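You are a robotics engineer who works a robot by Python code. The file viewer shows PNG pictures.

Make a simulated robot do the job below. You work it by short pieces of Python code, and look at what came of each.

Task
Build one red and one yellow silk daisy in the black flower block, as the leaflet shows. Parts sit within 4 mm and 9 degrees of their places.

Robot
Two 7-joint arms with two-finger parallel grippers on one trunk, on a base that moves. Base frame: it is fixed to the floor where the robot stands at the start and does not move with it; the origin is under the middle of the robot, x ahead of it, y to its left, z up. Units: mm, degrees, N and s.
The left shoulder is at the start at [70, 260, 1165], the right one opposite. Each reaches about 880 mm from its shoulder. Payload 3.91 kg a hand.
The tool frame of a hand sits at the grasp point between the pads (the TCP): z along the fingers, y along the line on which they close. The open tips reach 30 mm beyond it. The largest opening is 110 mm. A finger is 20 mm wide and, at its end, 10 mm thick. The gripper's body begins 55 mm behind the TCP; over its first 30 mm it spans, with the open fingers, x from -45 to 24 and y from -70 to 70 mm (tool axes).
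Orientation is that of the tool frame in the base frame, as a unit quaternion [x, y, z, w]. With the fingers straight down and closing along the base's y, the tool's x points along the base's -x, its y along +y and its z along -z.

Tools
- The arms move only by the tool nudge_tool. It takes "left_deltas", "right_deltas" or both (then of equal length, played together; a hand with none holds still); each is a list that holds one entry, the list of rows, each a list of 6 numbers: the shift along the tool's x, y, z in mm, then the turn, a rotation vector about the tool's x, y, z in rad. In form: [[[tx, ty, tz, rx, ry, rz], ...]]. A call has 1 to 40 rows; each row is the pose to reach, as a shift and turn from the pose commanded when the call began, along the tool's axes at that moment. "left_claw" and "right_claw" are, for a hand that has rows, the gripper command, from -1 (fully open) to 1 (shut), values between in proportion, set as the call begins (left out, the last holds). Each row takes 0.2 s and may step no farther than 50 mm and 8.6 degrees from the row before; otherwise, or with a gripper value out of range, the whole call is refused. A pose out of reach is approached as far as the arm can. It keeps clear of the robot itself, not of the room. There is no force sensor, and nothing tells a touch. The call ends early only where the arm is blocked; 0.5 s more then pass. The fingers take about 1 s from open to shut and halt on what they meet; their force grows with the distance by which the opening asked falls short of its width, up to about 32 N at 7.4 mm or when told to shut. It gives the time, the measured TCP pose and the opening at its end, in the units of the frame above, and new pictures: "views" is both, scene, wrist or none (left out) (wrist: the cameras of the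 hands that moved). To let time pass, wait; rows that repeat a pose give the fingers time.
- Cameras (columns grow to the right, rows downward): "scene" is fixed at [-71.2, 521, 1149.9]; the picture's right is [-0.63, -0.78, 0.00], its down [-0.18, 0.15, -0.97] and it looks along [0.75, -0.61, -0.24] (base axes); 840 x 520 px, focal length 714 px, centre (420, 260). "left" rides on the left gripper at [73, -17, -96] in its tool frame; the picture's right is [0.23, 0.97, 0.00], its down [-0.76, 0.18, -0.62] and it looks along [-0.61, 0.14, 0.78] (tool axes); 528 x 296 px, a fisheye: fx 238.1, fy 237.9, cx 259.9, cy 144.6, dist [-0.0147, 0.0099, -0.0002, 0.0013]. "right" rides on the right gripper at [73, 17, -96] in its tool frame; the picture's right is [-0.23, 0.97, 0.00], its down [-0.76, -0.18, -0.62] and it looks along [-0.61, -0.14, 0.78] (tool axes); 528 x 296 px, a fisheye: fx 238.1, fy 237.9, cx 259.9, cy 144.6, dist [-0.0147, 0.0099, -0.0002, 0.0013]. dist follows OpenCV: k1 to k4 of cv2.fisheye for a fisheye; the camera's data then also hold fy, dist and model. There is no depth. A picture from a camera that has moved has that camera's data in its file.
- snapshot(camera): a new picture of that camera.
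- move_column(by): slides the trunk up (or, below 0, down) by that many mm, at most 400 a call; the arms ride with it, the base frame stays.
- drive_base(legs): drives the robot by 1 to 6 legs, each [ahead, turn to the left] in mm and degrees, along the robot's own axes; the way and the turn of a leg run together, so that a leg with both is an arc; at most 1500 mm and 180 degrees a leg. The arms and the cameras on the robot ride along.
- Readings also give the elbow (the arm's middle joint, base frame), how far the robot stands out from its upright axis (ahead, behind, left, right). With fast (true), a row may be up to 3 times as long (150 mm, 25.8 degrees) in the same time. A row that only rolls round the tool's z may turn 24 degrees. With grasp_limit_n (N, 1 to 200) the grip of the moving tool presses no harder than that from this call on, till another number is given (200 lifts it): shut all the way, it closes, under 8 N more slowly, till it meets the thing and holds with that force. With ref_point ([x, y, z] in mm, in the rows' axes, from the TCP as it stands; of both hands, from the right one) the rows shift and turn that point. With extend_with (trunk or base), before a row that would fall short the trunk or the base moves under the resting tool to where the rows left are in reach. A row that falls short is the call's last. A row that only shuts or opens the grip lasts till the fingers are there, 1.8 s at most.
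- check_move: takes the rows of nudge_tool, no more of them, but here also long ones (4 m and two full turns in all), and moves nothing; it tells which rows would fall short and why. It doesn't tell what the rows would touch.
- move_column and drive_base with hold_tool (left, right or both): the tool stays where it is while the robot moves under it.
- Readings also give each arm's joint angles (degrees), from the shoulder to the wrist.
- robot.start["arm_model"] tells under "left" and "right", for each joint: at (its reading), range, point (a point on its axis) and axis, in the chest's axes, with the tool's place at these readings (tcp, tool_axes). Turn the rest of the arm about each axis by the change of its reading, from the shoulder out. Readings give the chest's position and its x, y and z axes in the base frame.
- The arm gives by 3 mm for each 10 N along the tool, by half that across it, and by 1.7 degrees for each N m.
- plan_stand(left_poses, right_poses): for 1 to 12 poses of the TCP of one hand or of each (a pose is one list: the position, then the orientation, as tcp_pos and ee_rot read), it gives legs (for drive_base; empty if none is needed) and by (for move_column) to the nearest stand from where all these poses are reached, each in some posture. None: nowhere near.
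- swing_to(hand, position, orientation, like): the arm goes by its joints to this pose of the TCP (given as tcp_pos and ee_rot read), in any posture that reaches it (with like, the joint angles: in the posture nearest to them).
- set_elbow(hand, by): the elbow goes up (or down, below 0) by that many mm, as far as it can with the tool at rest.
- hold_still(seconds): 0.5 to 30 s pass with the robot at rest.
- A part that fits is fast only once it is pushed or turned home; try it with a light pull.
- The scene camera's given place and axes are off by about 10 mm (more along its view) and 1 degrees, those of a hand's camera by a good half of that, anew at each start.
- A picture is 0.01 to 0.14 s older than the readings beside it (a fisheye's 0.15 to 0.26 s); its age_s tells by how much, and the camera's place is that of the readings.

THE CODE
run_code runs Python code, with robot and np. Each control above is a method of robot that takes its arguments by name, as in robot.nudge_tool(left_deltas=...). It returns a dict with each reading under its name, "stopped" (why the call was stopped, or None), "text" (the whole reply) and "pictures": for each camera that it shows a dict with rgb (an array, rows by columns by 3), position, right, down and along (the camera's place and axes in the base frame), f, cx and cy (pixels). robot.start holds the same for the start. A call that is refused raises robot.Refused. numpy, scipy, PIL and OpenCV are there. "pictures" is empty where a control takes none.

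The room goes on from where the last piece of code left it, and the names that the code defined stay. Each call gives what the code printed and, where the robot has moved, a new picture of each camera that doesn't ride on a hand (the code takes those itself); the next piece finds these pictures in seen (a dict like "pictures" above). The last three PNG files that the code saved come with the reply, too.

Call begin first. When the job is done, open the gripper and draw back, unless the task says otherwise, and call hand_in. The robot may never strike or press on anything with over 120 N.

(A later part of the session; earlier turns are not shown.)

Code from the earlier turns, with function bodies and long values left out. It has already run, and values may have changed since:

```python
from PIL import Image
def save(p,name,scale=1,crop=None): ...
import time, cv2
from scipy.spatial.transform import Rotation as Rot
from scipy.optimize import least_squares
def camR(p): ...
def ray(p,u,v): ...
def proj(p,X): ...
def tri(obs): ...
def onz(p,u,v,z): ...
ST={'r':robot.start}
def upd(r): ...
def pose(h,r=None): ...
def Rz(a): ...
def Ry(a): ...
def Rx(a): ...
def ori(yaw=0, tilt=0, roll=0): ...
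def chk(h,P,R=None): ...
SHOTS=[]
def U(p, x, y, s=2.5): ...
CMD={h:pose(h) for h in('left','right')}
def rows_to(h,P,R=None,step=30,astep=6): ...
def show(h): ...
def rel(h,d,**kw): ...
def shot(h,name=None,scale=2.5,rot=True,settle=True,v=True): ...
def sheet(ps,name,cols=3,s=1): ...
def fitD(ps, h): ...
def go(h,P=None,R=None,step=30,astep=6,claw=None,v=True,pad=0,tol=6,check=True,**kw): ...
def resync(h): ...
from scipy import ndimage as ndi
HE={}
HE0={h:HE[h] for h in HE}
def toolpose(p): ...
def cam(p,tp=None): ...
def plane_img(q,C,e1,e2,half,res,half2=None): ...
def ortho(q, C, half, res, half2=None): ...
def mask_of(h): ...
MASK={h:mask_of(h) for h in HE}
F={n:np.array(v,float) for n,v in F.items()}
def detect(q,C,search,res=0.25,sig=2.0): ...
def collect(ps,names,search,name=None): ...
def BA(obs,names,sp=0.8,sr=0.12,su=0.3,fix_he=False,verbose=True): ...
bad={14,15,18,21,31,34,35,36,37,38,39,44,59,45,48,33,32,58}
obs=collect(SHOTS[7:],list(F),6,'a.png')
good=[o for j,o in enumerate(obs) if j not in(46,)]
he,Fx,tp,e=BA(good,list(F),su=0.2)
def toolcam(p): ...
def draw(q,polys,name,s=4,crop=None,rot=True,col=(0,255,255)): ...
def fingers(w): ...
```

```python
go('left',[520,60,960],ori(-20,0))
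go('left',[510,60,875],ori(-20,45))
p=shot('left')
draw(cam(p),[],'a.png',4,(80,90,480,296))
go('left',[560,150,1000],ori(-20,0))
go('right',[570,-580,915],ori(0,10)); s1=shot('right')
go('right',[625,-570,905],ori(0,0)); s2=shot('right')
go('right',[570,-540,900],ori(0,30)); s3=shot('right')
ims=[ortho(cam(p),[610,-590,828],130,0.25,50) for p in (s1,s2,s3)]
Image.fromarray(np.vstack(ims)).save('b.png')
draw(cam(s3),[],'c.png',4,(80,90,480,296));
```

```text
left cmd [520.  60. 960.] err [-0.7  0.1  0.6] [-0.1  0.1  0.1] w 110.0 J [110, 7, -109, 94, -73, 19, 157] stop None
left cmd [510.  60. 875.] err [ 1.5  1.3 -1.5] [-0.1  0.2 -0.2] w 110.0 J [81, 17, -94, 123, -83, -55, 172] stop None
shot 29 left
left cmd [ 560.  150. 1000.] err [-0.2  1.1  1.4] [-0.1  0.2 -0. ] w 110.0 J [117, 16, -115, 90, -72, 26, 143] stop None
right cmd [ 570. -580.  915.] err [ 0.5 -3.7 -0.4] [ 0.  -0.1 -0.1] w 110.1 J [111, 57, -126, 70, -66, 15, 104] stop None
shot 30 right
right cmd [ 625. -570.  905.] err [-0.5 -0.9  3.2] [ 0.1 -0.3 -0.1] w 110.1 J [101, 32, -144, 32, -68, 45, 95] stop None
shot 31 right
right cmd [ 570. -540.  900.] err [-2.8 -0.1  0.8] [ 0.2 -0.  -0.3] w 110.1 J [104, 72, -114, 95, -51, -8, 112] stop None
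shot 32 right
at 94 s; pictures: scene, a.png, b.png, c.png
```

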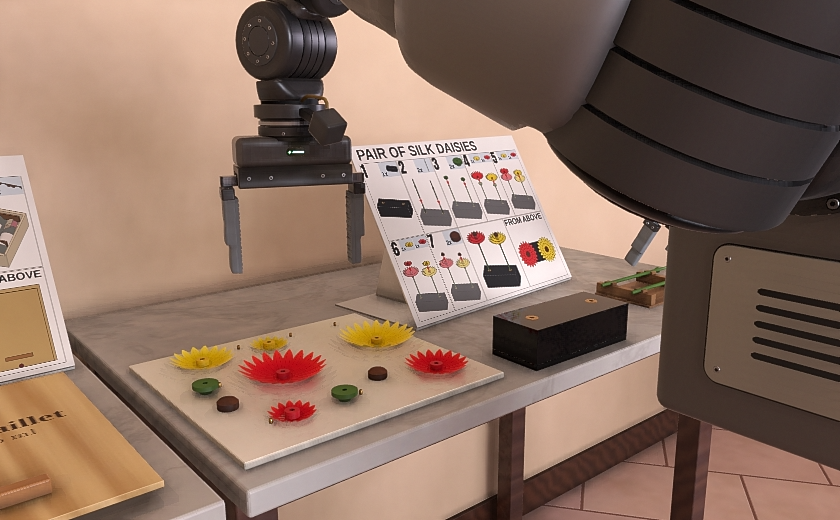

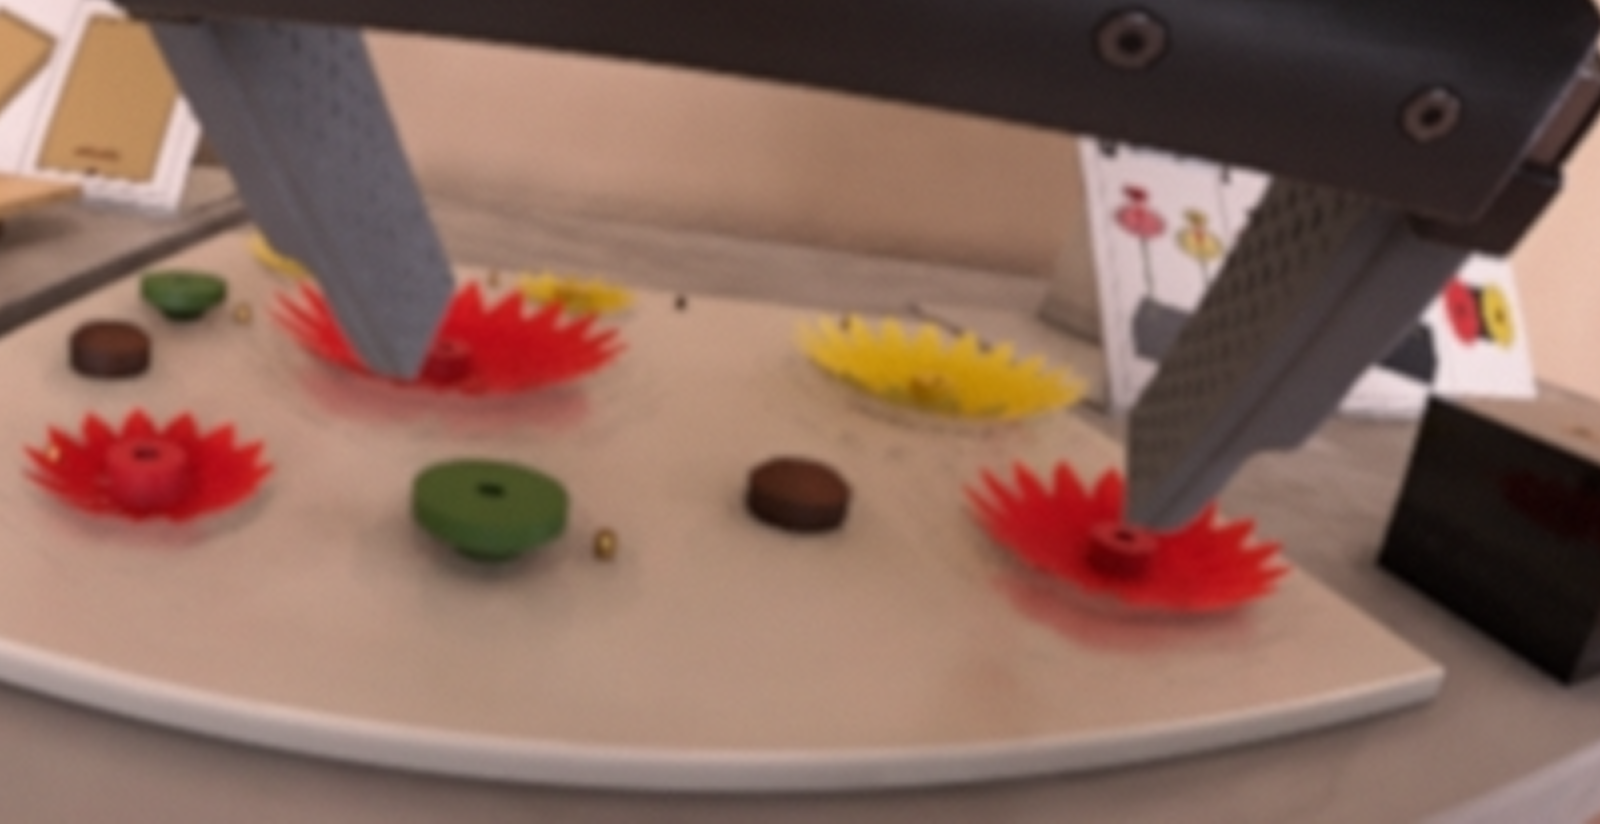

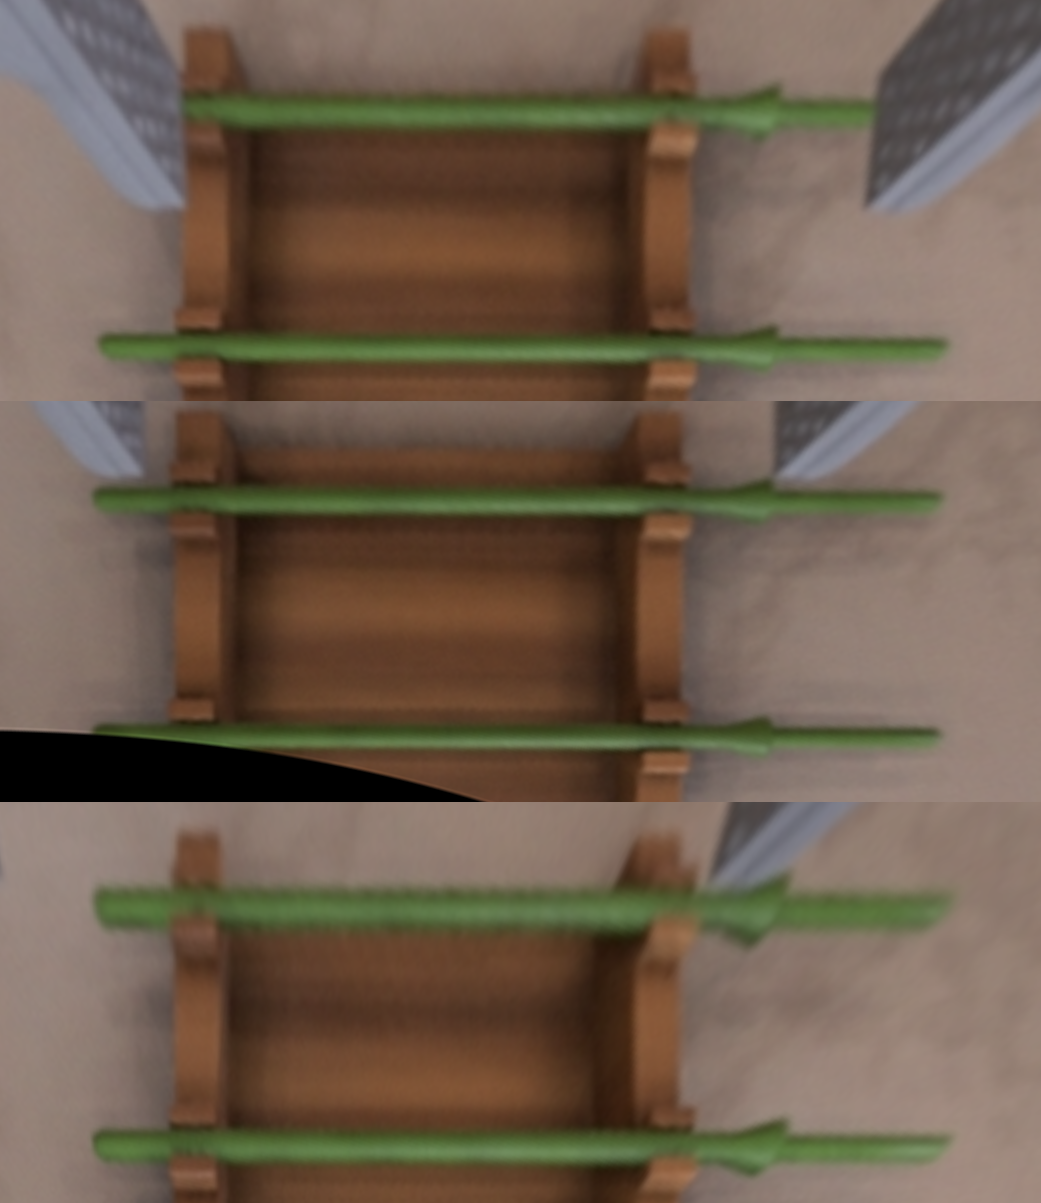

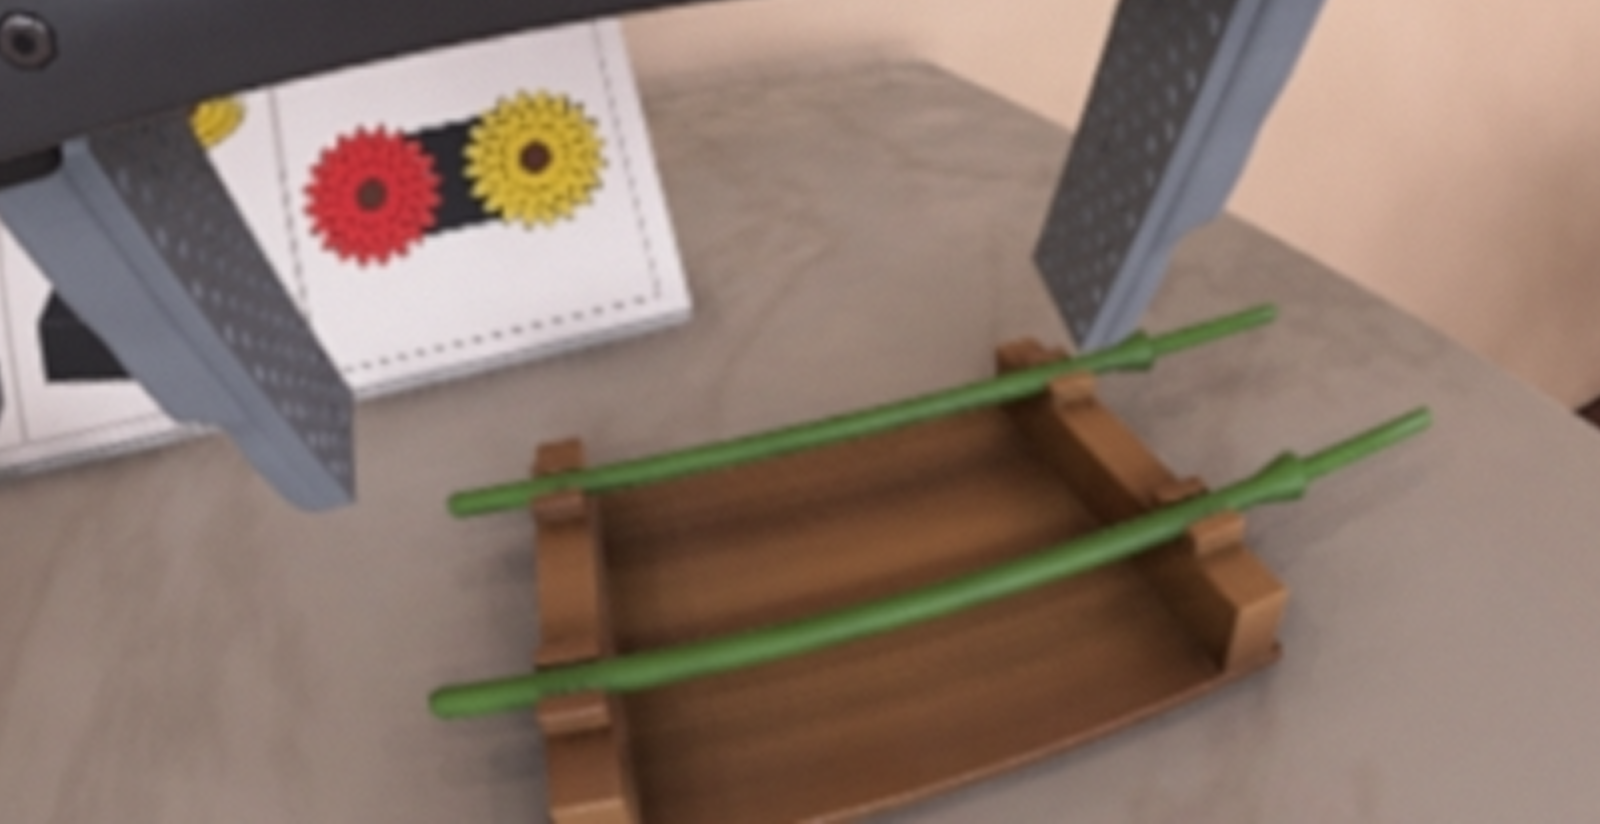

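```python
go('right',[480,-420,1030],ori(0,0))
go('left',[500,200,1030],ori(-20,0))
r=upd(robot.drive_base(legs=[[140,0]]))
print(r['text'])
resync('left');resync('right')
show('left');show('right')
```

```text
right cmd [ 480. -420. 1030.] err [-1.4  3.2  1.8] [ 0.1 -0.1 -0.1] w 110.1 J [134, 51, -128, 107, -80, 24, 139] stop None
left cmd [ 500.  200. 1030.] err [-2.4  0.5  0.6] [ 0.  0. -0.] w 110.0 J [124, 26, -115, 109, -72, 26, 150] stop None
time_s: 98.4
left_tcp_pos: [633.7, 200.5, 1032.6]
left_ee_rot: [0.173, 0.985, 0.001, 0.0]
left_grip_width: 110.0
left_joint angles: [124.5, 26.0, -115.0, 108.8, -71.8, 26.3, 150.0]
left_elbow: [505.9, 400.6, 1341.9]
right_tcp_pos: [614.0, -416.5, 1033.3]
right_ee_rot: [0.0, 1.0, 0.0, 0.002]
right_grip_width: 110.1
right_joint angles: [133.4, 51.0, -128.5, 106.7, -80.0, 23.8, 139.0]
right_elbow: [408.9, -538.4, 1315.4]
trunk travel left (down, up): [-663.0, 277.0]
robot x, y, heading: [137.3, -1.8, 0.1]
stands out: [543.0, 284.0, 474.0, 622.0]
chest position: [134.6, -0.9, 1152.6]
chest axes: [[1.0, 0.0018, 0.0026], [-0.0018, 1.0, 0.0001], [-0.0026, -0.0001, 1.0]]
left cmd [ 635.   200.2 1030.9] err [ 0.3  0.  -0.1] [ 0.   0.1 -0. ] w 110.0 J [124, 26, -115, 109, -72, 26, 150] stop None
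right cmd [ 616.4 -416.5 1031.1] err [0. 0. 0.] [0. 0. 0.] w 110.1 J [133, 51, -128, 107, -80, 24, 139] stop None
at 100 s; pictures: scene
```

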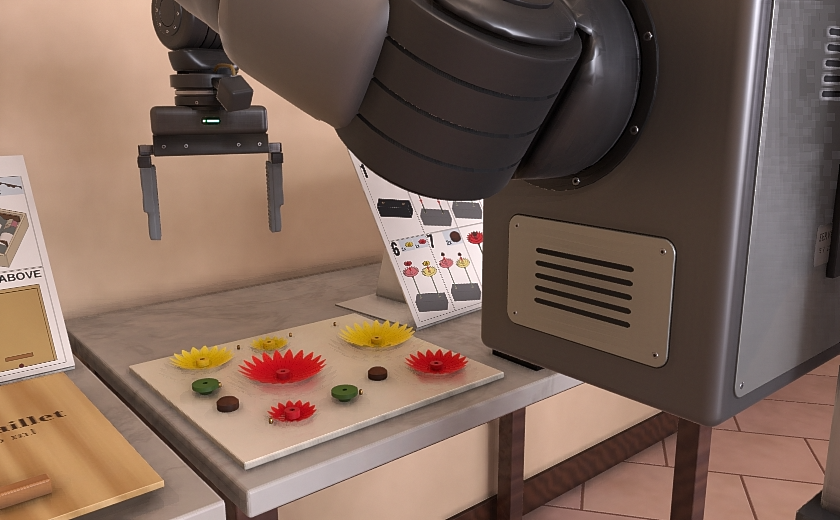

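```python
def look(p,names,search=8,name=None,v=True):
    q=cam(p); out={}; tiles=[]
    for n in names:
        u,v_=proj(q,F[n])
        if not(0<=u<527 and 0<=v_<295): continue
        X,sc,im,(j,i)=detect(q,F[n],search); out[n]=X
        if v: print(p['id'],n,(X-F[n]).round(1),round(float(sc),1))
        im=im.copy(); cv2.drawMarker(im,(int(j),int(i)),(0,255,255),cv2.MARKER_CROSS,8,1); tiles.append(im)
    if name and tiles: Image.fromarray(np.hstack(tiles)).save(name)
    return out
go('right',[540,-260,950],ori(25,0)); p=shot('right'); look(p,['hL','hR'],name='a.png')
go('right',[600,-500,980],ori(100,0))
go('right',[600,-560,960],ori(190,0))
go('right',[600,-560,930],ori(270,0)); s1=shot('right')
go('right',[590,-590,900],ori(270,-25)); s2=shot('right')
ims=[ortho(cam(p),[610,-590,826.5],130,0.25,50) for p in (s1,s2)]
Image.fromarray(np.vstack(ims)).save('b.png')
draw(cam(s2),[],'c.png',2);
```

```text
right cmd [ 540. -260.  950.] err [1.  2.1 0.3] [-0.2 -0.  -0.3] w 110.1 J [122, 38, -122, 134, -65, 10, 157] stop None
shot 33 right
33 hL [-0.8  0.2  0. ] 60.2
33 hR [-0.8  0.   0. ] 64.7
right cmd [ 600. -500.  980.] err [-1.6 -0.5  0.9] [ 0.1  0.1 -0. ] w 110.1 J [134, 60, -138, 102, -77, 19, 26] stop None
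right cmd [ 600. -560.  960.] err [-0.3 -0.8 -0.8] [ 0.1 -0.1  0.2] w 110.1 J [133, 63, -142, 93, -76, 18, -76] stop None
right cmd [ 600. -560.  930.] err [-0.2  1.  -0.6] [-0.2  0.   0.2] w 110.1 J [129, 64, -141, 93, -74, 15, -156] stop None
shot 34 right
Traceback (most recent call last):
  File "code16", line 15, in <module>
    go('right',[590,-590,900],ori(270,-25)); s2=shot('right')
    ~~^^^^^^^^^^^^^^^^^^^^^^^^^^^^^^^^^^^^^
  File "code9", line 25, in go
    if not tx.startswith('every row is in reach'): raise RuntimeError(tx)
                                                   ^^^^^^^^^^^^^^^^^^^^^^
RuntimeError: right hand would fall short: row 5 (row 5: joint 3, 7 at its end (1 is at the shoulder); short by 4.0 mm and 2.0 degrees; another posture of the arm reaches the last pose; with extend_with the robot looks for a place from which the rows are in reach)
at 114 s; pictures: scene, a.png
```

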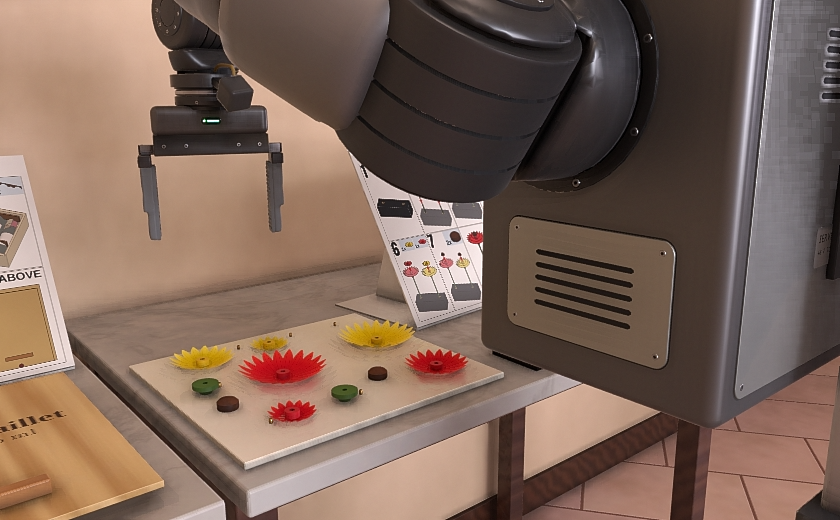

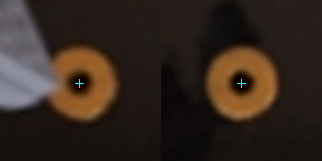

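```python
AM=robot.start['arm_model']
def chest():
    r=ST['r']; return np.array(r['chest position'],float),np.array(r['chest axes'],float).T
def fk(h,q,ch=None,pts=False):
    m=AM[h]; R=np.eye(3); t=np.zeros(3); PP=[]
    for i in range(7):
        ax=np.array(m['axis'][i]); ax=ax/np.linalg.norm(ax); pt=np.array(m['point'][i]); PP.append(R@pt+t)
        Ri=cv2.Rodrigues(ax*np.radians(q[i]-m['at'][i]))[0]
        t=t+R@(pt-Ri@pt); R=R@Ri
    P=R@np.array(m['tcp'])+t; Rt=R@np.array(m['tool_axes']).T
    c,Rc=ch or chest()
    if pts: return np.array(PP+[P])@Rc.T+c
    return Rc@P+c,Rc@Rt
print(fk('right',ST['r']['right_joint angles']),pose('right'))
def ik(h,P,R,q0,ch=None,wc=0.3):
    rg=np.array(AM[h]['range']); mid=rg.mean(1); hw=(rg[:,1]-rg[:,0])/2
    def f(q):
        p_,R_=fk(h,q,ch)
        mg=hw-np.abs(q-mid)
        return np.r_[p_-P,300*cv2.Rodrigues(R_@R.T)[0].ravel(),wc*np.exp(-mg/15)]
    s=least_squares(f,np.clip(q0,rg[:,0]+1,rg[:,1]-1),bounds=(rg[:,0],rg[:,1]),max_nfev=60)
    return s.x,np.linalg.norm(s.fun[:6]),(hw-np.abs(s.x-mid)).min()
def iks(h,P,R,n=14,ch=None):
    rg=np.array(AM[h]['range']); rs=np.random.RandomState(0); out=[]
    for i in range(n):
        q,e,m=ik(h,np.array(P,float),R,rs.uniform(rg[:,0],rg[:,1]),ch)
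        if e<1 and not any(np.abs(q-o[0]).max()<30 for o in out): out.append((q,m))
    for q,m in sorted(out,key=lambda o:-o[1]): print('  ',q.round().astype(int).tolist(),'margin',round(m),'elbow',fk(h,q,ch,True)[3].round())
    return out
t0=time.time()
for nm,P,R in [('B far',[635,-569,841],ori(270,-45)),('B near',[575,-569,841],ori(270,-45)),('B30 far',[635,-569,841],ori(270,-30)),('D far',[635,-569,841],ori(90,45)),('ins R',[517,-316,940],ori(45,45)),('ins L',[519,-192,940],ori(45,45)),('ins R 70',[517,-316,940],ori(70,45))]:
    print(nm); iks('right',P,R)
print(time.time()-t0)
```

```text
(array([ 599.95879254, -559.39266588,  929.45123931]), array([[-1.39516553e-03,  1.00000089e+00, -8.05407494e-04],
       [ 1.00000047e+00,  1.39420465e-03, -1.06919366e-03],
       [-1.06808688e-03, -8.07217116e-04, -9.99999328e-01]])) (array([ 599.7, -559. ,  929.5]), array([[-0.00282785,  0.999995  , -0.00141642],
       [ 0.999995  ,  0.00282985,  0.00141242],
       [ 0.00141642, -0.00141242, -0.999998  ]]))
B far
   [73, 56, -139, 28, 68, 92, -74] margin 8 elbow [ 419. -564. 1064.]
   [87, 49, -142, 32, -65, 87, 167] margin 5 elbow [ 471. -531. 1115.]
   [94, 56, -143, 47, -43, 78, -171] margin 1 elbow [ 439. -561. 1144.]
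B near
   [89, 64, -122, 50, -77, 64, 162] margin 7 elbow [ 400. -587. 1133.]
   [104, 66, -147, 64, -45, 68, -172] margin 0 elbow [ 379. -598. 1168.]
   [-66, 117, 5, 70, 3, 70, -138] margin 0 elbow [ 382. -595. 1195.]
B30 far
   [88, 58, -110, 45, -81, 43, 166] margin 3 elbow [ 436. -563. 1134.]
   [103, 59, -140, 60, -53, 54, -171] margin 1 elbow [ 422. -572. 1175.]
   [-66, 128, 1, 68, 2, 59, -134] margin 0 elbow [ 435. -557. 1219.]
D far
   [89, 50, -141, 34, -63, 85, -11] margin 6 elbow [ 466. -537. 1120.]
ins R
ins L
ins R 70
   [-25, 111, -2, 135, -15, 12, 71] margin 9 elbow [ 294. -613. 1262.]
   [38, 85, -39, 135, -50, 13, 72] margin 9 elbow [ 260. -635. 1124.]
   [126, 19, 134, 135, 68, 13, 68] margin 9 elbow [ 505. -401. 1342.]
11.317422151565552
at 114 s; pictures: none, as the robot has not moved
```

```python
def best(h,P,R,q0,ch=None):
    q,e,m=ik(h,np.array(P,float),R,np.array(q0,float),ch)
    return f"{q.round().astype(int).tolist()} e{e:.0f} m{m:.0f}"
q0=[110,50,-120,90,-50,15,20]
for dz in(0,-120):
    c,Rc=chest(); ch=(c+[0,0,dz],Rc); print('dz',dz)
    for t in(0,20,30):
        print(' grasp far 90',t,best('right',[635,-569,841],ori(90,t),q0,ch))
        print(' grasp far 270',t,best('right',[635,-569,841],ori(270,-t),[110,50,-120,90,-50,15,-150],ch))
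    for t in(90,70,60):
        for y in(60,90,120):
            print(' ins top',t,y,best('right',[527,-316,935],ori(180+y,-t),[90,60,-90,100,0,0,-120],ch),'|',best('right',[529,-192,935],ori(180+y,-t),[90,60,-90,100,0,0,-120],ch))
            print(' ins under',t,y,best('right',[527,-316,935],ori(y,t),[90,60,-90,100,0,0,70],ch))
```

```text
dz 0
 grasp far 90 0 [106, 61, -129, 80, -67, 12, 19] e0 m17
 grasp far 270 0 [106, 61, -129, 80, -67, 12, -161] e0 m11
 grasp far 90 20 [101, 61, -127, 65, -65, 36, 7] e0 m19
 grasp far 270 20 [104, 61, -134, 67, -60, 38, -170] e0 m2
 grasp far 90 30 [97, 59, -128, 55, -66, 51, -1] e0 m18
 grasp far 270 30 [102, 59, -139, 60, -54, 54, -172] e0 m0
 ins top 90 60 [51, 87, -102, 124, 27, 30, -122] e0 m20 | [48, 72, -99, 135, 26, 6, -133] e0 m9
 ins under 90 60 [51, 87, -102, 124, 27, 30, 58] e0 m20
 ins top 90 90 [63, 80, -98, 108, 3, 61, -123] e0 m36 | [62, 69, -98, 119, 4, 39, -123] e0 m25
 ins under 90 90 [62, 80, -98, 108, 3, 61, 57] e0 m36
 ins top 90 120 [89, 62, -123, 93, -26, 88, -150] e0 m22 | [74, 56, -102, 103, -18, 69, -133] e0 m39
 ins under 90 120 [85, 60, -113, 90, -53, 87, 10] e0 m28
 ins top 70 60 [66, 93, -99, 131, -3, 16, -119] e0 m13 | [62, 75, -96, 142, 0, -12, -118] e0 m2
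 ins under 70 60 [66, 93, -99, 131, -3, 16, 61] e0 m13
 ins top 70 90 [79, 82, -99, 115, -26, 47, -131] e0 m29 | [75, 70, -98, 126, -18, 25, -121] e0 m18
 ins under 70 90 [78, 82, -99, 115, -26, 47, 49] e0 m29
 ins top 70 120 [99, 62, -121, 99, -50, 70, -162] e0 m10 | [87, 56, -106, 110, -34, 54, -138] e0 m34
 ins under 70 120 [96, 63, -116, 99, -55, 69, 15] e0 m29
 ins top 60 60 [75, 92, -97, 134, -18, 10, -113] e0 m10 | [102, 69, -135, 144, -1, -18, -108] e1 m0
 ins under 60 60 [75, 92, -97, 134, -18, 10, 67] e0 m10
 ins top 60 90 [88, 82, -102, 119, -36, 39, -131] e0 m25 | [83, 69, -99, 129, -27, 19, -117] e0 m15
 ins under 60 90 [87, 82, -102, 119, -36, 39, 49] e0 m25
 ins top 60 120 [103, 63, -121, 104, -54, 60, -161] e0 m11 | [93, 55, -108, 114, -39, 46, -137] e0 m30
 ins under 60 120 [102, 63, -119, 104, -55, 60, 19] e0 m28
dz -120
 grasp far 90 0 [127, 58, -138, 82, -77, 20, 18] e0 m7
 grasp far 270 0 [127, 58, -138, 82, -77, 20, -162] e0 m7
 grasp far 90 20 [122, 59, -137, 67, -77, 42, 4] e0 m7
 grasp far 270 20 [125, 58, -145, 69, -71, 45, -172] e0 m0
 grasp far 90 30 [117, 57, -138, 56, -79, 56, -5] e0 m5
 grasp far 270 30 [124, 59, -147, 66, -66, 55, -172] e11 m0
 ins top 90 60 [69, 98, -96, 135, 14, 26, -108] e0 m9 | [23, 76, -41, 144, 0, 0, -112] e13 m0
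 ins under 90 60 [69, 98, -96, 135, 14, 26, 72] e0 m9
 ins top 90 90 [77, 87, -94, 117, 0, 60, -107] e0 m27 | [77, 75, -94, 129, 1, 35, -107] e0 m15
 ins under 90 90 [76, 87, -93, 118, 0, 60, 73] e0 m26
 ins top 90 120 [92, 70, -102, 102, -33, 88, -133] e0 m27 | [82, 61, -94, 112, -10, 68, -111] e0 m32
 ins under 90 120 [91, 70, -101, 102, -34, 88, 46] e0 m27
 ins top 70 60 [83, 99, -85, 138, -19, 19, -98] e0 m6 | [132, 72, -147, 144, 0, -4, -94] e25 m0
 ins under 70 60 [82, 99, -84, 138, -19, 19, 82] e0 m6
 ins top 70 90 [101, 86, -99, 121, -32, 52, -115] e0 m23 | [89, 74, -89, 132, -23, 29, -102] e0 m12
 ins under 70 90 [100, 87, -98, 121, -33, 52, 65] e0 m23
 ins top 70 120 [114, 66, -117, 105, -55, 76, -150] e0 m22 | [100, 60, -101, 116, -31, 60, -120] e0 m28
 ins under 70 120 [113, 66, -115, 105, -57, 76, 29] e0 m27
 ins top 60 60 [95, 95, -85, 139, -37, 18, -92] e0 m5 | [141, 65, -147, 144, -10, -4, -82] e25 m0
 ins under 60 60 [95, 95, -84, 139, -36, 18, 88] e0 m5
 ins top 60 90 [109, 84, -100, 122, -45, 47, -116] e0 m22 | [98, 71, -91, 133, -33, 27, -98] e0 m11
 ins under 60 90 [111, 84, -103, 122, -44, 47, 64] e0 m22
 ins top 60 120 [123, 65, -123, 108, -57, 70, -150] e0 m22 | [108, 57, -105, 118, -38, 55, -122] e0 m26
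 ins under 60 120 [121, 65, -121, 108, -59, 69, 29] e0 m25
at 114 s; pictures: none, as the robot has not moved
```

```python
def cl(w): return float(np.clip(1-2*w/110,-1,1))
go('right',[590,-570,930],ori(180,0))
go('right',[580,-580,920],ori(90,0))
RG=ori(90,30)
G=np.array([575.5,-569,826.5])
go('right',G-RG[:,2]*18+[0,0,40],RG,claw=cl(32))
p=shot('right')
q=cam(p)
draw(q,[[[575.5,-484,826.5],[575.5,-696,826.5]],[[634.8,-484,826.5],[634.8,-696,826.5]]],'a.png',4,(120,60,420,296))
Image.fromarray(ortho(q,[610,-570,826.5],100,0.2,50)).save('b.png')
```

```text
right cmd [ 590. -570.  930.] err [-1.3 -0.1 -0.2] [ 0.1 -0.1 -0.2] w 110.1 J [125, 68, -133, 92, -79, 12, -69] stop None
right cmd [ 580. -580.  920.] err [-0.3 -1.6  0.6] [ 0.1  0.1 -0.3] w 110.1 J [121, 70, -127, 92, -82, 10, 19] stop None
right cmd [ 575.5 -578.   882.1] err [1.8 1.3 0.2] [-0.2 -0.1 -0.1] w 31.7 J [108, 71, -126, 70, -74, 42, -1] stop None
shot 35 right
at 123 s; pictures: scene, a.png, b.png
```

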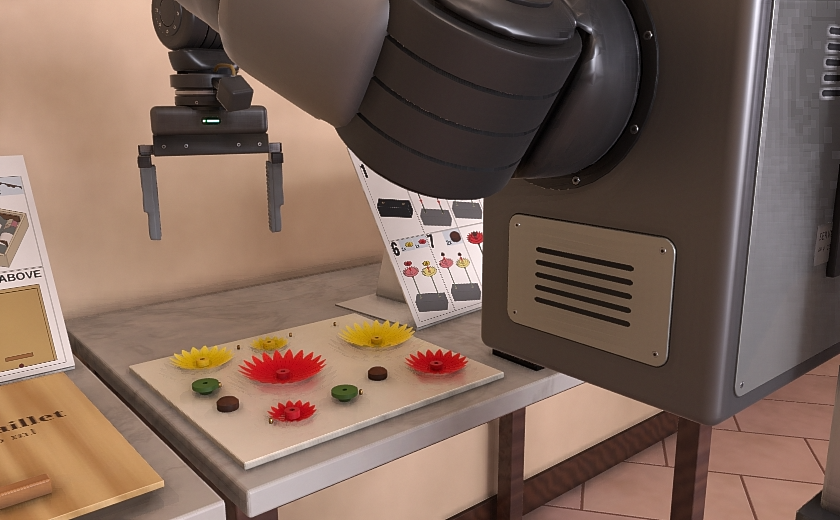

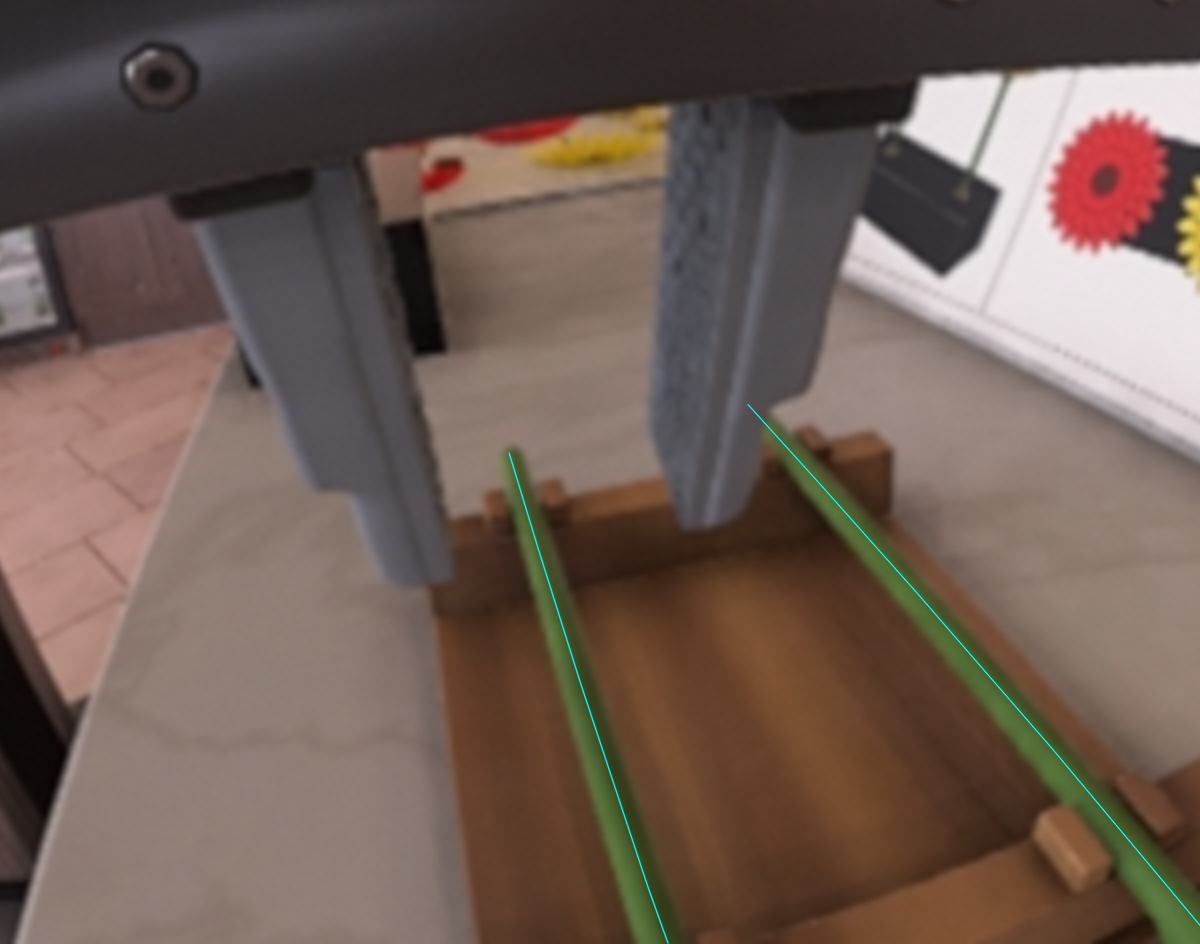

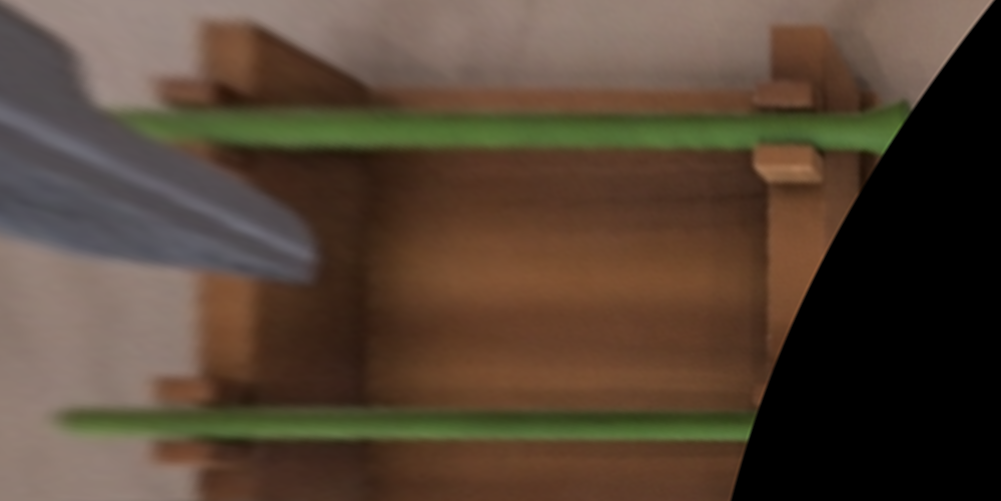

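```python
RG=ori(89.5,30)
G=np.array([575.0,-569,826.5])
go('right',G-RG[:,2]*18,RG,step=12)
p1=shot('right')
go('right',claw=1,pad=5)
p2=shot('right')
rel('right',[0,0,60],step=12)
p3=shot('right')
Image.fromarray(np.hstack([draw(cam(p),[],None,3,(170,70,370,296)) for p in(p1,p2,p3)])).save('a.png')
```

```text
right cmd [ 574.9 -578.   842.1] err [ 0.7 -1.3 -0.9] [-0.1  0.1 -0.1] w 31.7 J [100, 71, -125, 69, -67, 42, 1] stop None
shot 36 right
right cmd [ 574.9 -578.   842.1] err [-0.6 -2.2  0.2] [-0. -0. -0.] w 4.3 J [101, 71, -125, 69, -67, 42, 1] stop None
shot 37 right
right cmd [ 574.9 -578.   902.1] err [ 1.   1.3 -0.6] [-0.1 -0.1 -0.2] w 4.3 J [110, 72, -124, 71, -78, 41, -1] stop None
shot 38 right
at 129 s; pictures: scene, a.png
```

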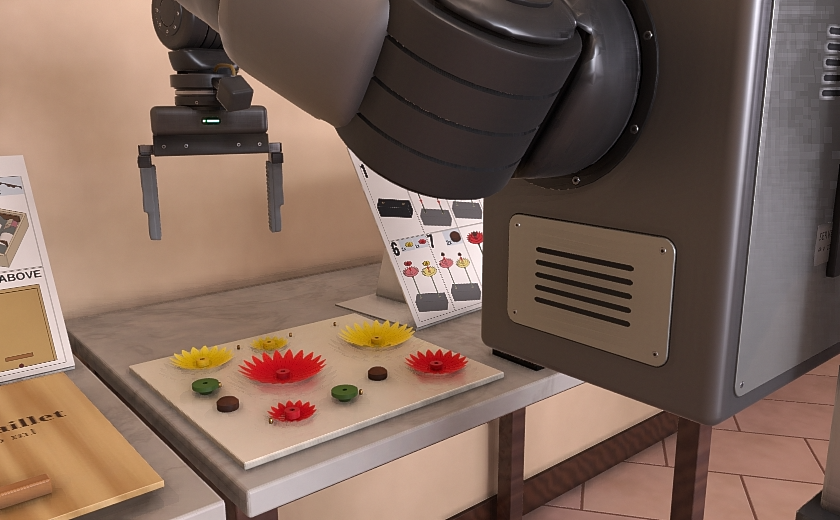

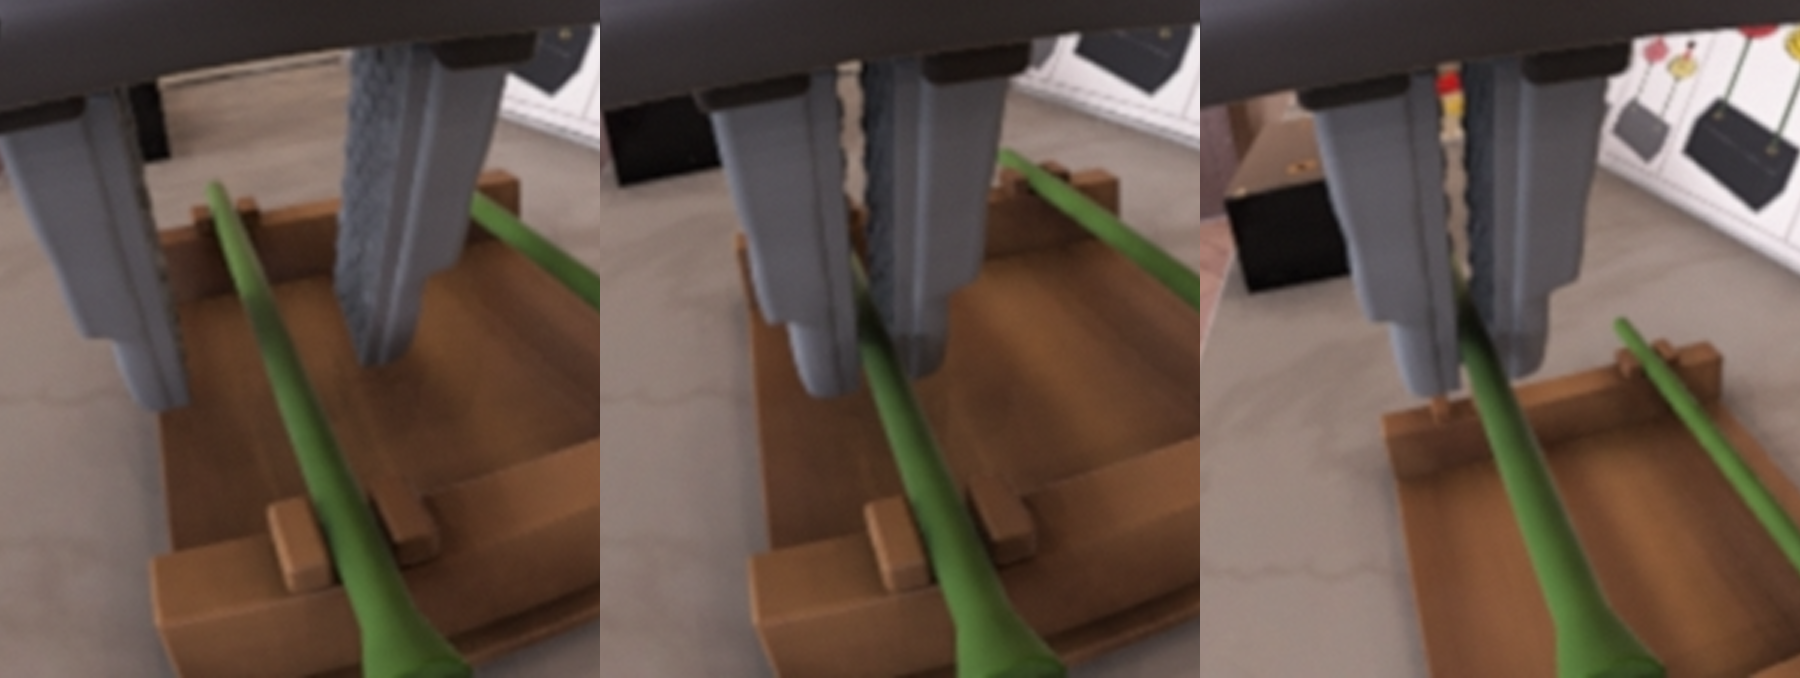

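```python
go('right',[570,-500,960],ori(90,10))
go('right',[560,-420,990],ori(180,-20))
go('right',[560,-380,1000],ori(250,-40))
RI=ori(270,-60)
go('right',[540,-260,1000],RI)
print(ST['r']['right_elbow'])
for P,R in [([560,-80,960],ori(-90,45)),([560,-100,940],ori(-90,45)),([620,-110,950],ori(-130,45)),([640,-130,950],ori(-150,30)),([480,-100,950],ori(-60,45)),([640,-150,950],ori(-150,45))]:
    print(P,best('left',P,R,[100,0,-110,80,-50,20,80]))
```

```text
right cmd [ 570. -500.  960.] err [-0.4 -1.3 -1.5] [-0.3  0.1  0.3] w 4.3 J [125, 71, -123, 103, -83, 19, 31] stop None
right cmd [ 560. -420.  990.] err [ 0.7  0.5 -0.2] [ 0.1 -0.   0. ] w 4.3 J [134, 70, -124, 135, -76, -2, -28] stop None
right cmd [ 560. -380. 1000.] err [ 0.3  0.3 -1.5] [ 0.  -0.2 -0.2] w 4.3 J [126, 84, -118, 122, -57, 26, -112] stop None
right cmd [ 540. -260. 1000.] err [ 2.1 -0.1 -2.4] [ 0.2  0.1 -0.4] w 4.3 J [114, 75, -123, 125, -26, 35, -114] stop None
[324.0, -622.3, 1189.9]
[560, -80, 960] [91, 17, -92, 117, -43, -7, 97] e0 m27
[560, -100, 940] [90, 14, -95, 114, -41, -9, 95] e0 m30
[620, -110, 950] [96, 1, -103, 75, -46, 44, 49] e0 m24
[640, -130, 950] [105, -19, -120, 51, -58, 61, 22] e0 m4
[480, -100, 950] [99, -5, -97, 136, -69, -43, 167] e0 m5
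[640, -150, 950] [100, -20, -127, 43, -36, 79, 36] e0 m3
at 139 s; pictures: scene
```

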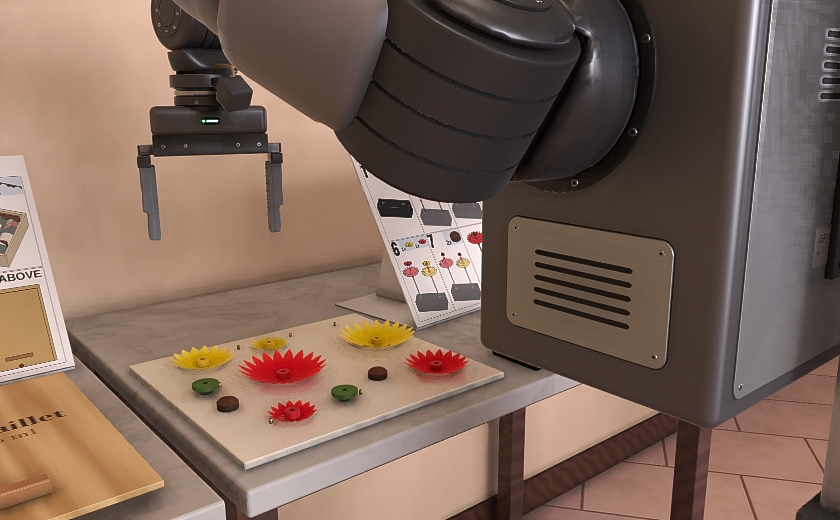

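```python
BT=np.array([-73.6,0,60.5]); SD=np.array([0.866,0,-0.5]) # stem foot and direction in right tool frame
go('right',F['hL']+[0,0,25]-RI@BT,RI,step=20)
go('right',F['hL']+[0,0,12]-RI@BT,RI,step=10)
go('left',[570,50,980],ori(-90,30))
go('left',[545,-110,920],ori(-90,45),step=20)
v1=shot('left')
go('left',[600,-112,920],ori(-135,45),step=20)
v2=shot('left')
def stemline(): 
    P,R=CMD['right']; return [P+R@BT,P+R@(BT+SD*212)]
draw(cam(v1),[stemline(),F['hL'],F['hR']],'a.png',4,(130,80,430,296));draw(cam(v2),[stemline(),F['hL'],F['hR']],'b.png',4,(130,80,430,296));
```

```text
right cmd [ 529.5 -197.6  974.7] err [ 1.9  1.2 -0.1] [-0.   0.1 -0.4] w 4.3 J [107, 68, -122, 131, -19, 22, -111] stop None
right cmd [ 529.5 -197.6  961.7] err [ 2.4  0.5 -0.2] [ 0.1  0.1 -0.1] w 4.3 J [104, 68, -122, 130, -18, 22, -113] stop None
left cmd [570.  50. 980.] err [-1.2  2.   0. ] [-0.2 -0.1  0.3] w 110.0 J [110, 28, -106, 124, -45, 7, 100] stop None
left cmd [ 545. -110.  920.] err [0.6 2.  0. ] [-0.2  0.  -0.2] w 110.0 J [93, 11, -104, 115, -32, -11, 97] stop None
shot 39 left
left cmd [ 600. -112.  920.] err [-1.6 -0.5  0.5] [ 0.3 -0.1 -0.2] w 110.0 J [98, -1, -114, 78, -33, 47, 53] stop None
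shot 40 left
at 149 s; pictures: scene, a.png, b.png
```

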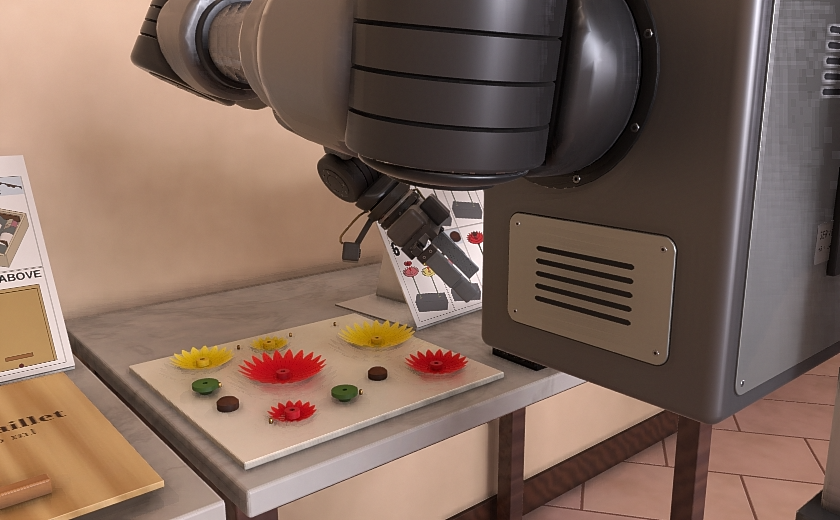

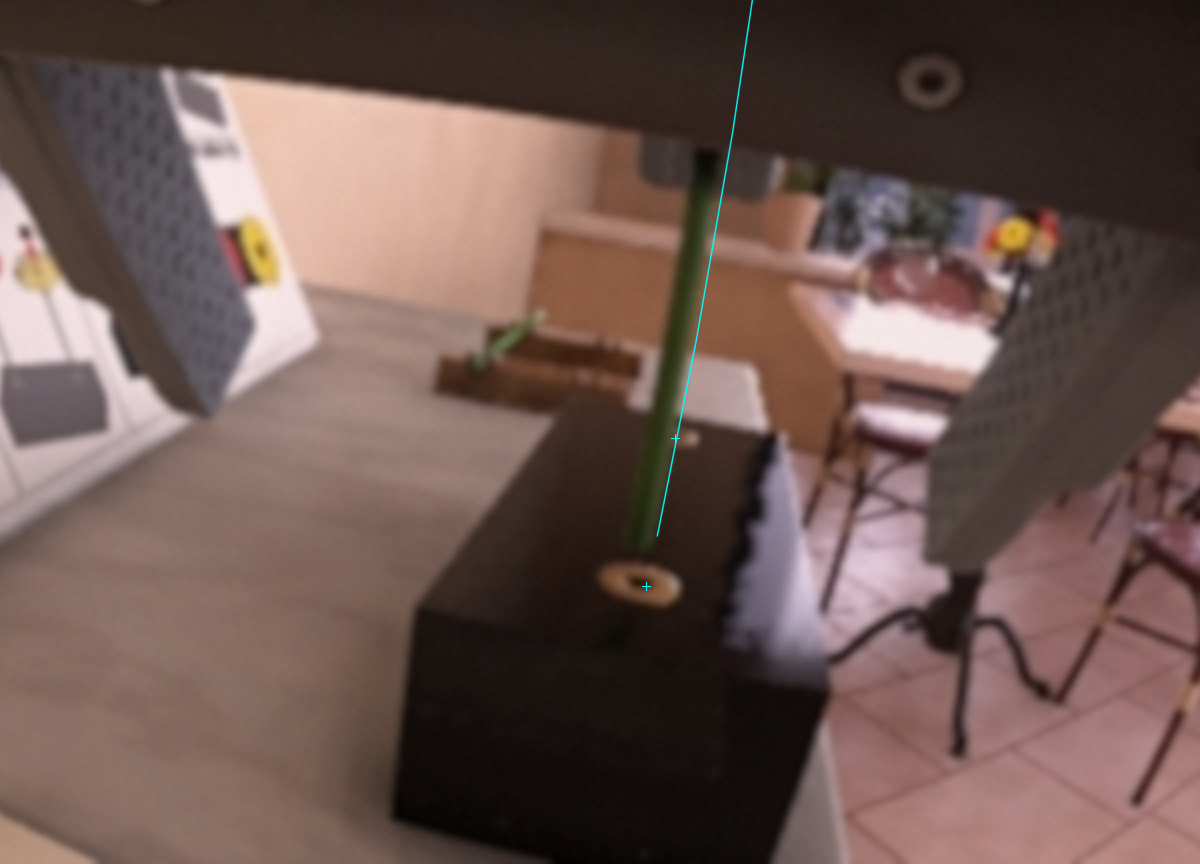

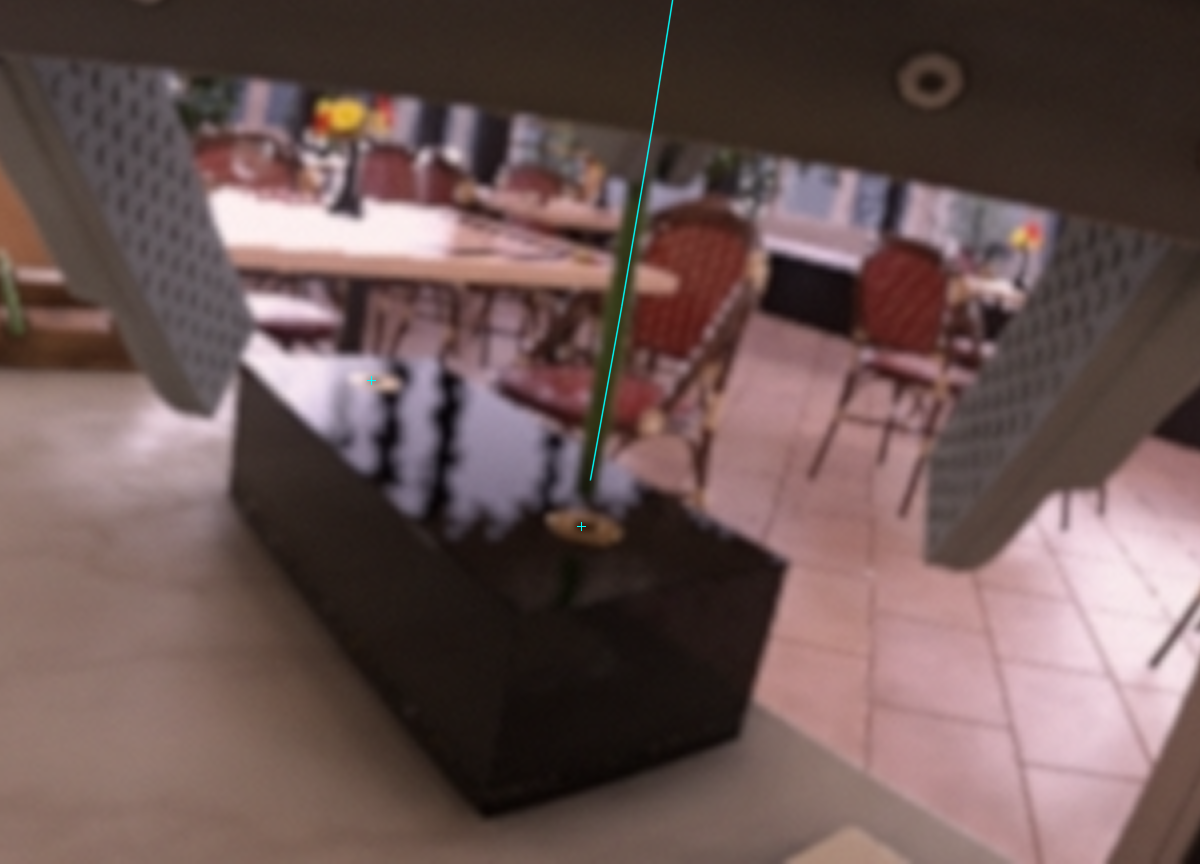

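```python
def side(p,C,hw=20,lo=-10,hi=90,res=0.125,gam=0.7,grid=True):
    q=cam(p); C=np.array(C,float)
    d=C-q['position']; d[2]=0; D=np.linalg.norm(d); d/=D
    e1=np.array([d[1],-d[0],0.]) # right as seen
    im=plane_img(q,C+[0,0,(lo+hi)/2],e1,[0,0,-1],hw,res,(hi-lo)/2)
    raw=im.copy()
    im=(255*(im/255.)**gam).astype(np.uint8)
    if grid:
        c=int(round(hw/res))
        for z in range(int(np.ceil(lo/5))*5,int(hi)+1,5):
            y=int(round((hi-z)/res)); cv2.line(im,(0,y),(10,y),(0,255,255),1); cv2.line(im,(c-2,y),(c+2,y),(0,255,255),1); cv2.line(im,(c,y-2),(c,y+2),(0,255,255),1)
            if z%10==0: cv2.putText(im,str(int(round(z))),(12,y+4),0,0.4,(0,255,255),1)
        for x in range(-int(hw//5)*5,int(hw)+1,5): cv2.line(im,(int(c+x/res),im.shape[0]-8),(int(c+x/res),im.shape[0]),(0,255,255),1)
    return dict(im=im,raw=raw,e1=e1,d=d,D=D,hw=hw,hi=hi,res=res,elev=np.degrees(np.arctan2(q['position'][2]-C[2],D)))
def greenx(s,z0,z1,w=8):
    a=s['raw'][int((s['hi']-z1)/s['res']):int((s['hi']-z0)/s['res'])].astype(float).mean(0)
    g=(a[:,1]-0.5*(a[:,0]+a[:,2]))/(a.sum(1)+20); x=np.arange(len(g))*s['res']-s['hw']
    m=np.abs(x)<w; g=g[m]; x=x[m]; g=np.clip(g-(g.max()+np.percentile(g,20))/2,0,None)
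    return round(float((x*g).sum()/g.sum()),2)
def brassx(s,z0=-5,z1=4):
    a=s['raw'][int((s['hi']-z1)/s['res']):int((s['hi']-z0)/s['res'])].astype(float)
    g=a[...,0]-a[...,2]; m=g>0.5*g.max(); ys,xs=np.nonzero(m)
    return round(float((np.percentile(xs,2)+np.percentile(xs,98))/2*s['res']-s['hw']),2),round(float(z1-(np.percentile(ys,2)+np.percentile(ys,98))/2*s['res']),2)
ss=[side(p,F['hL']) for p in(v1,v2)]
for s in ss: print(s['e1'].round(2),round(s['D']),round(s['elev']),'ring',brassx(s),'stem',[greenx(s,z,z+8) for z in(12,25,40,55,70)])
Image.fromarray(np.hstack([s['im'] for s in ss])).save('a.png')
```

```text
[-1.    0.03  0.  ] 189 24 ring (-1.62, -0.06) stem [-3.68, -3.94, -3.87, -3.88, -3.99]
[-0.75  0.66  0.  ] 215 22 ring (1.0, -0.5) stem [-0.72, -0.58, -0.47, -0.78, -0.6]
at 149 s; pictures: a.png
```

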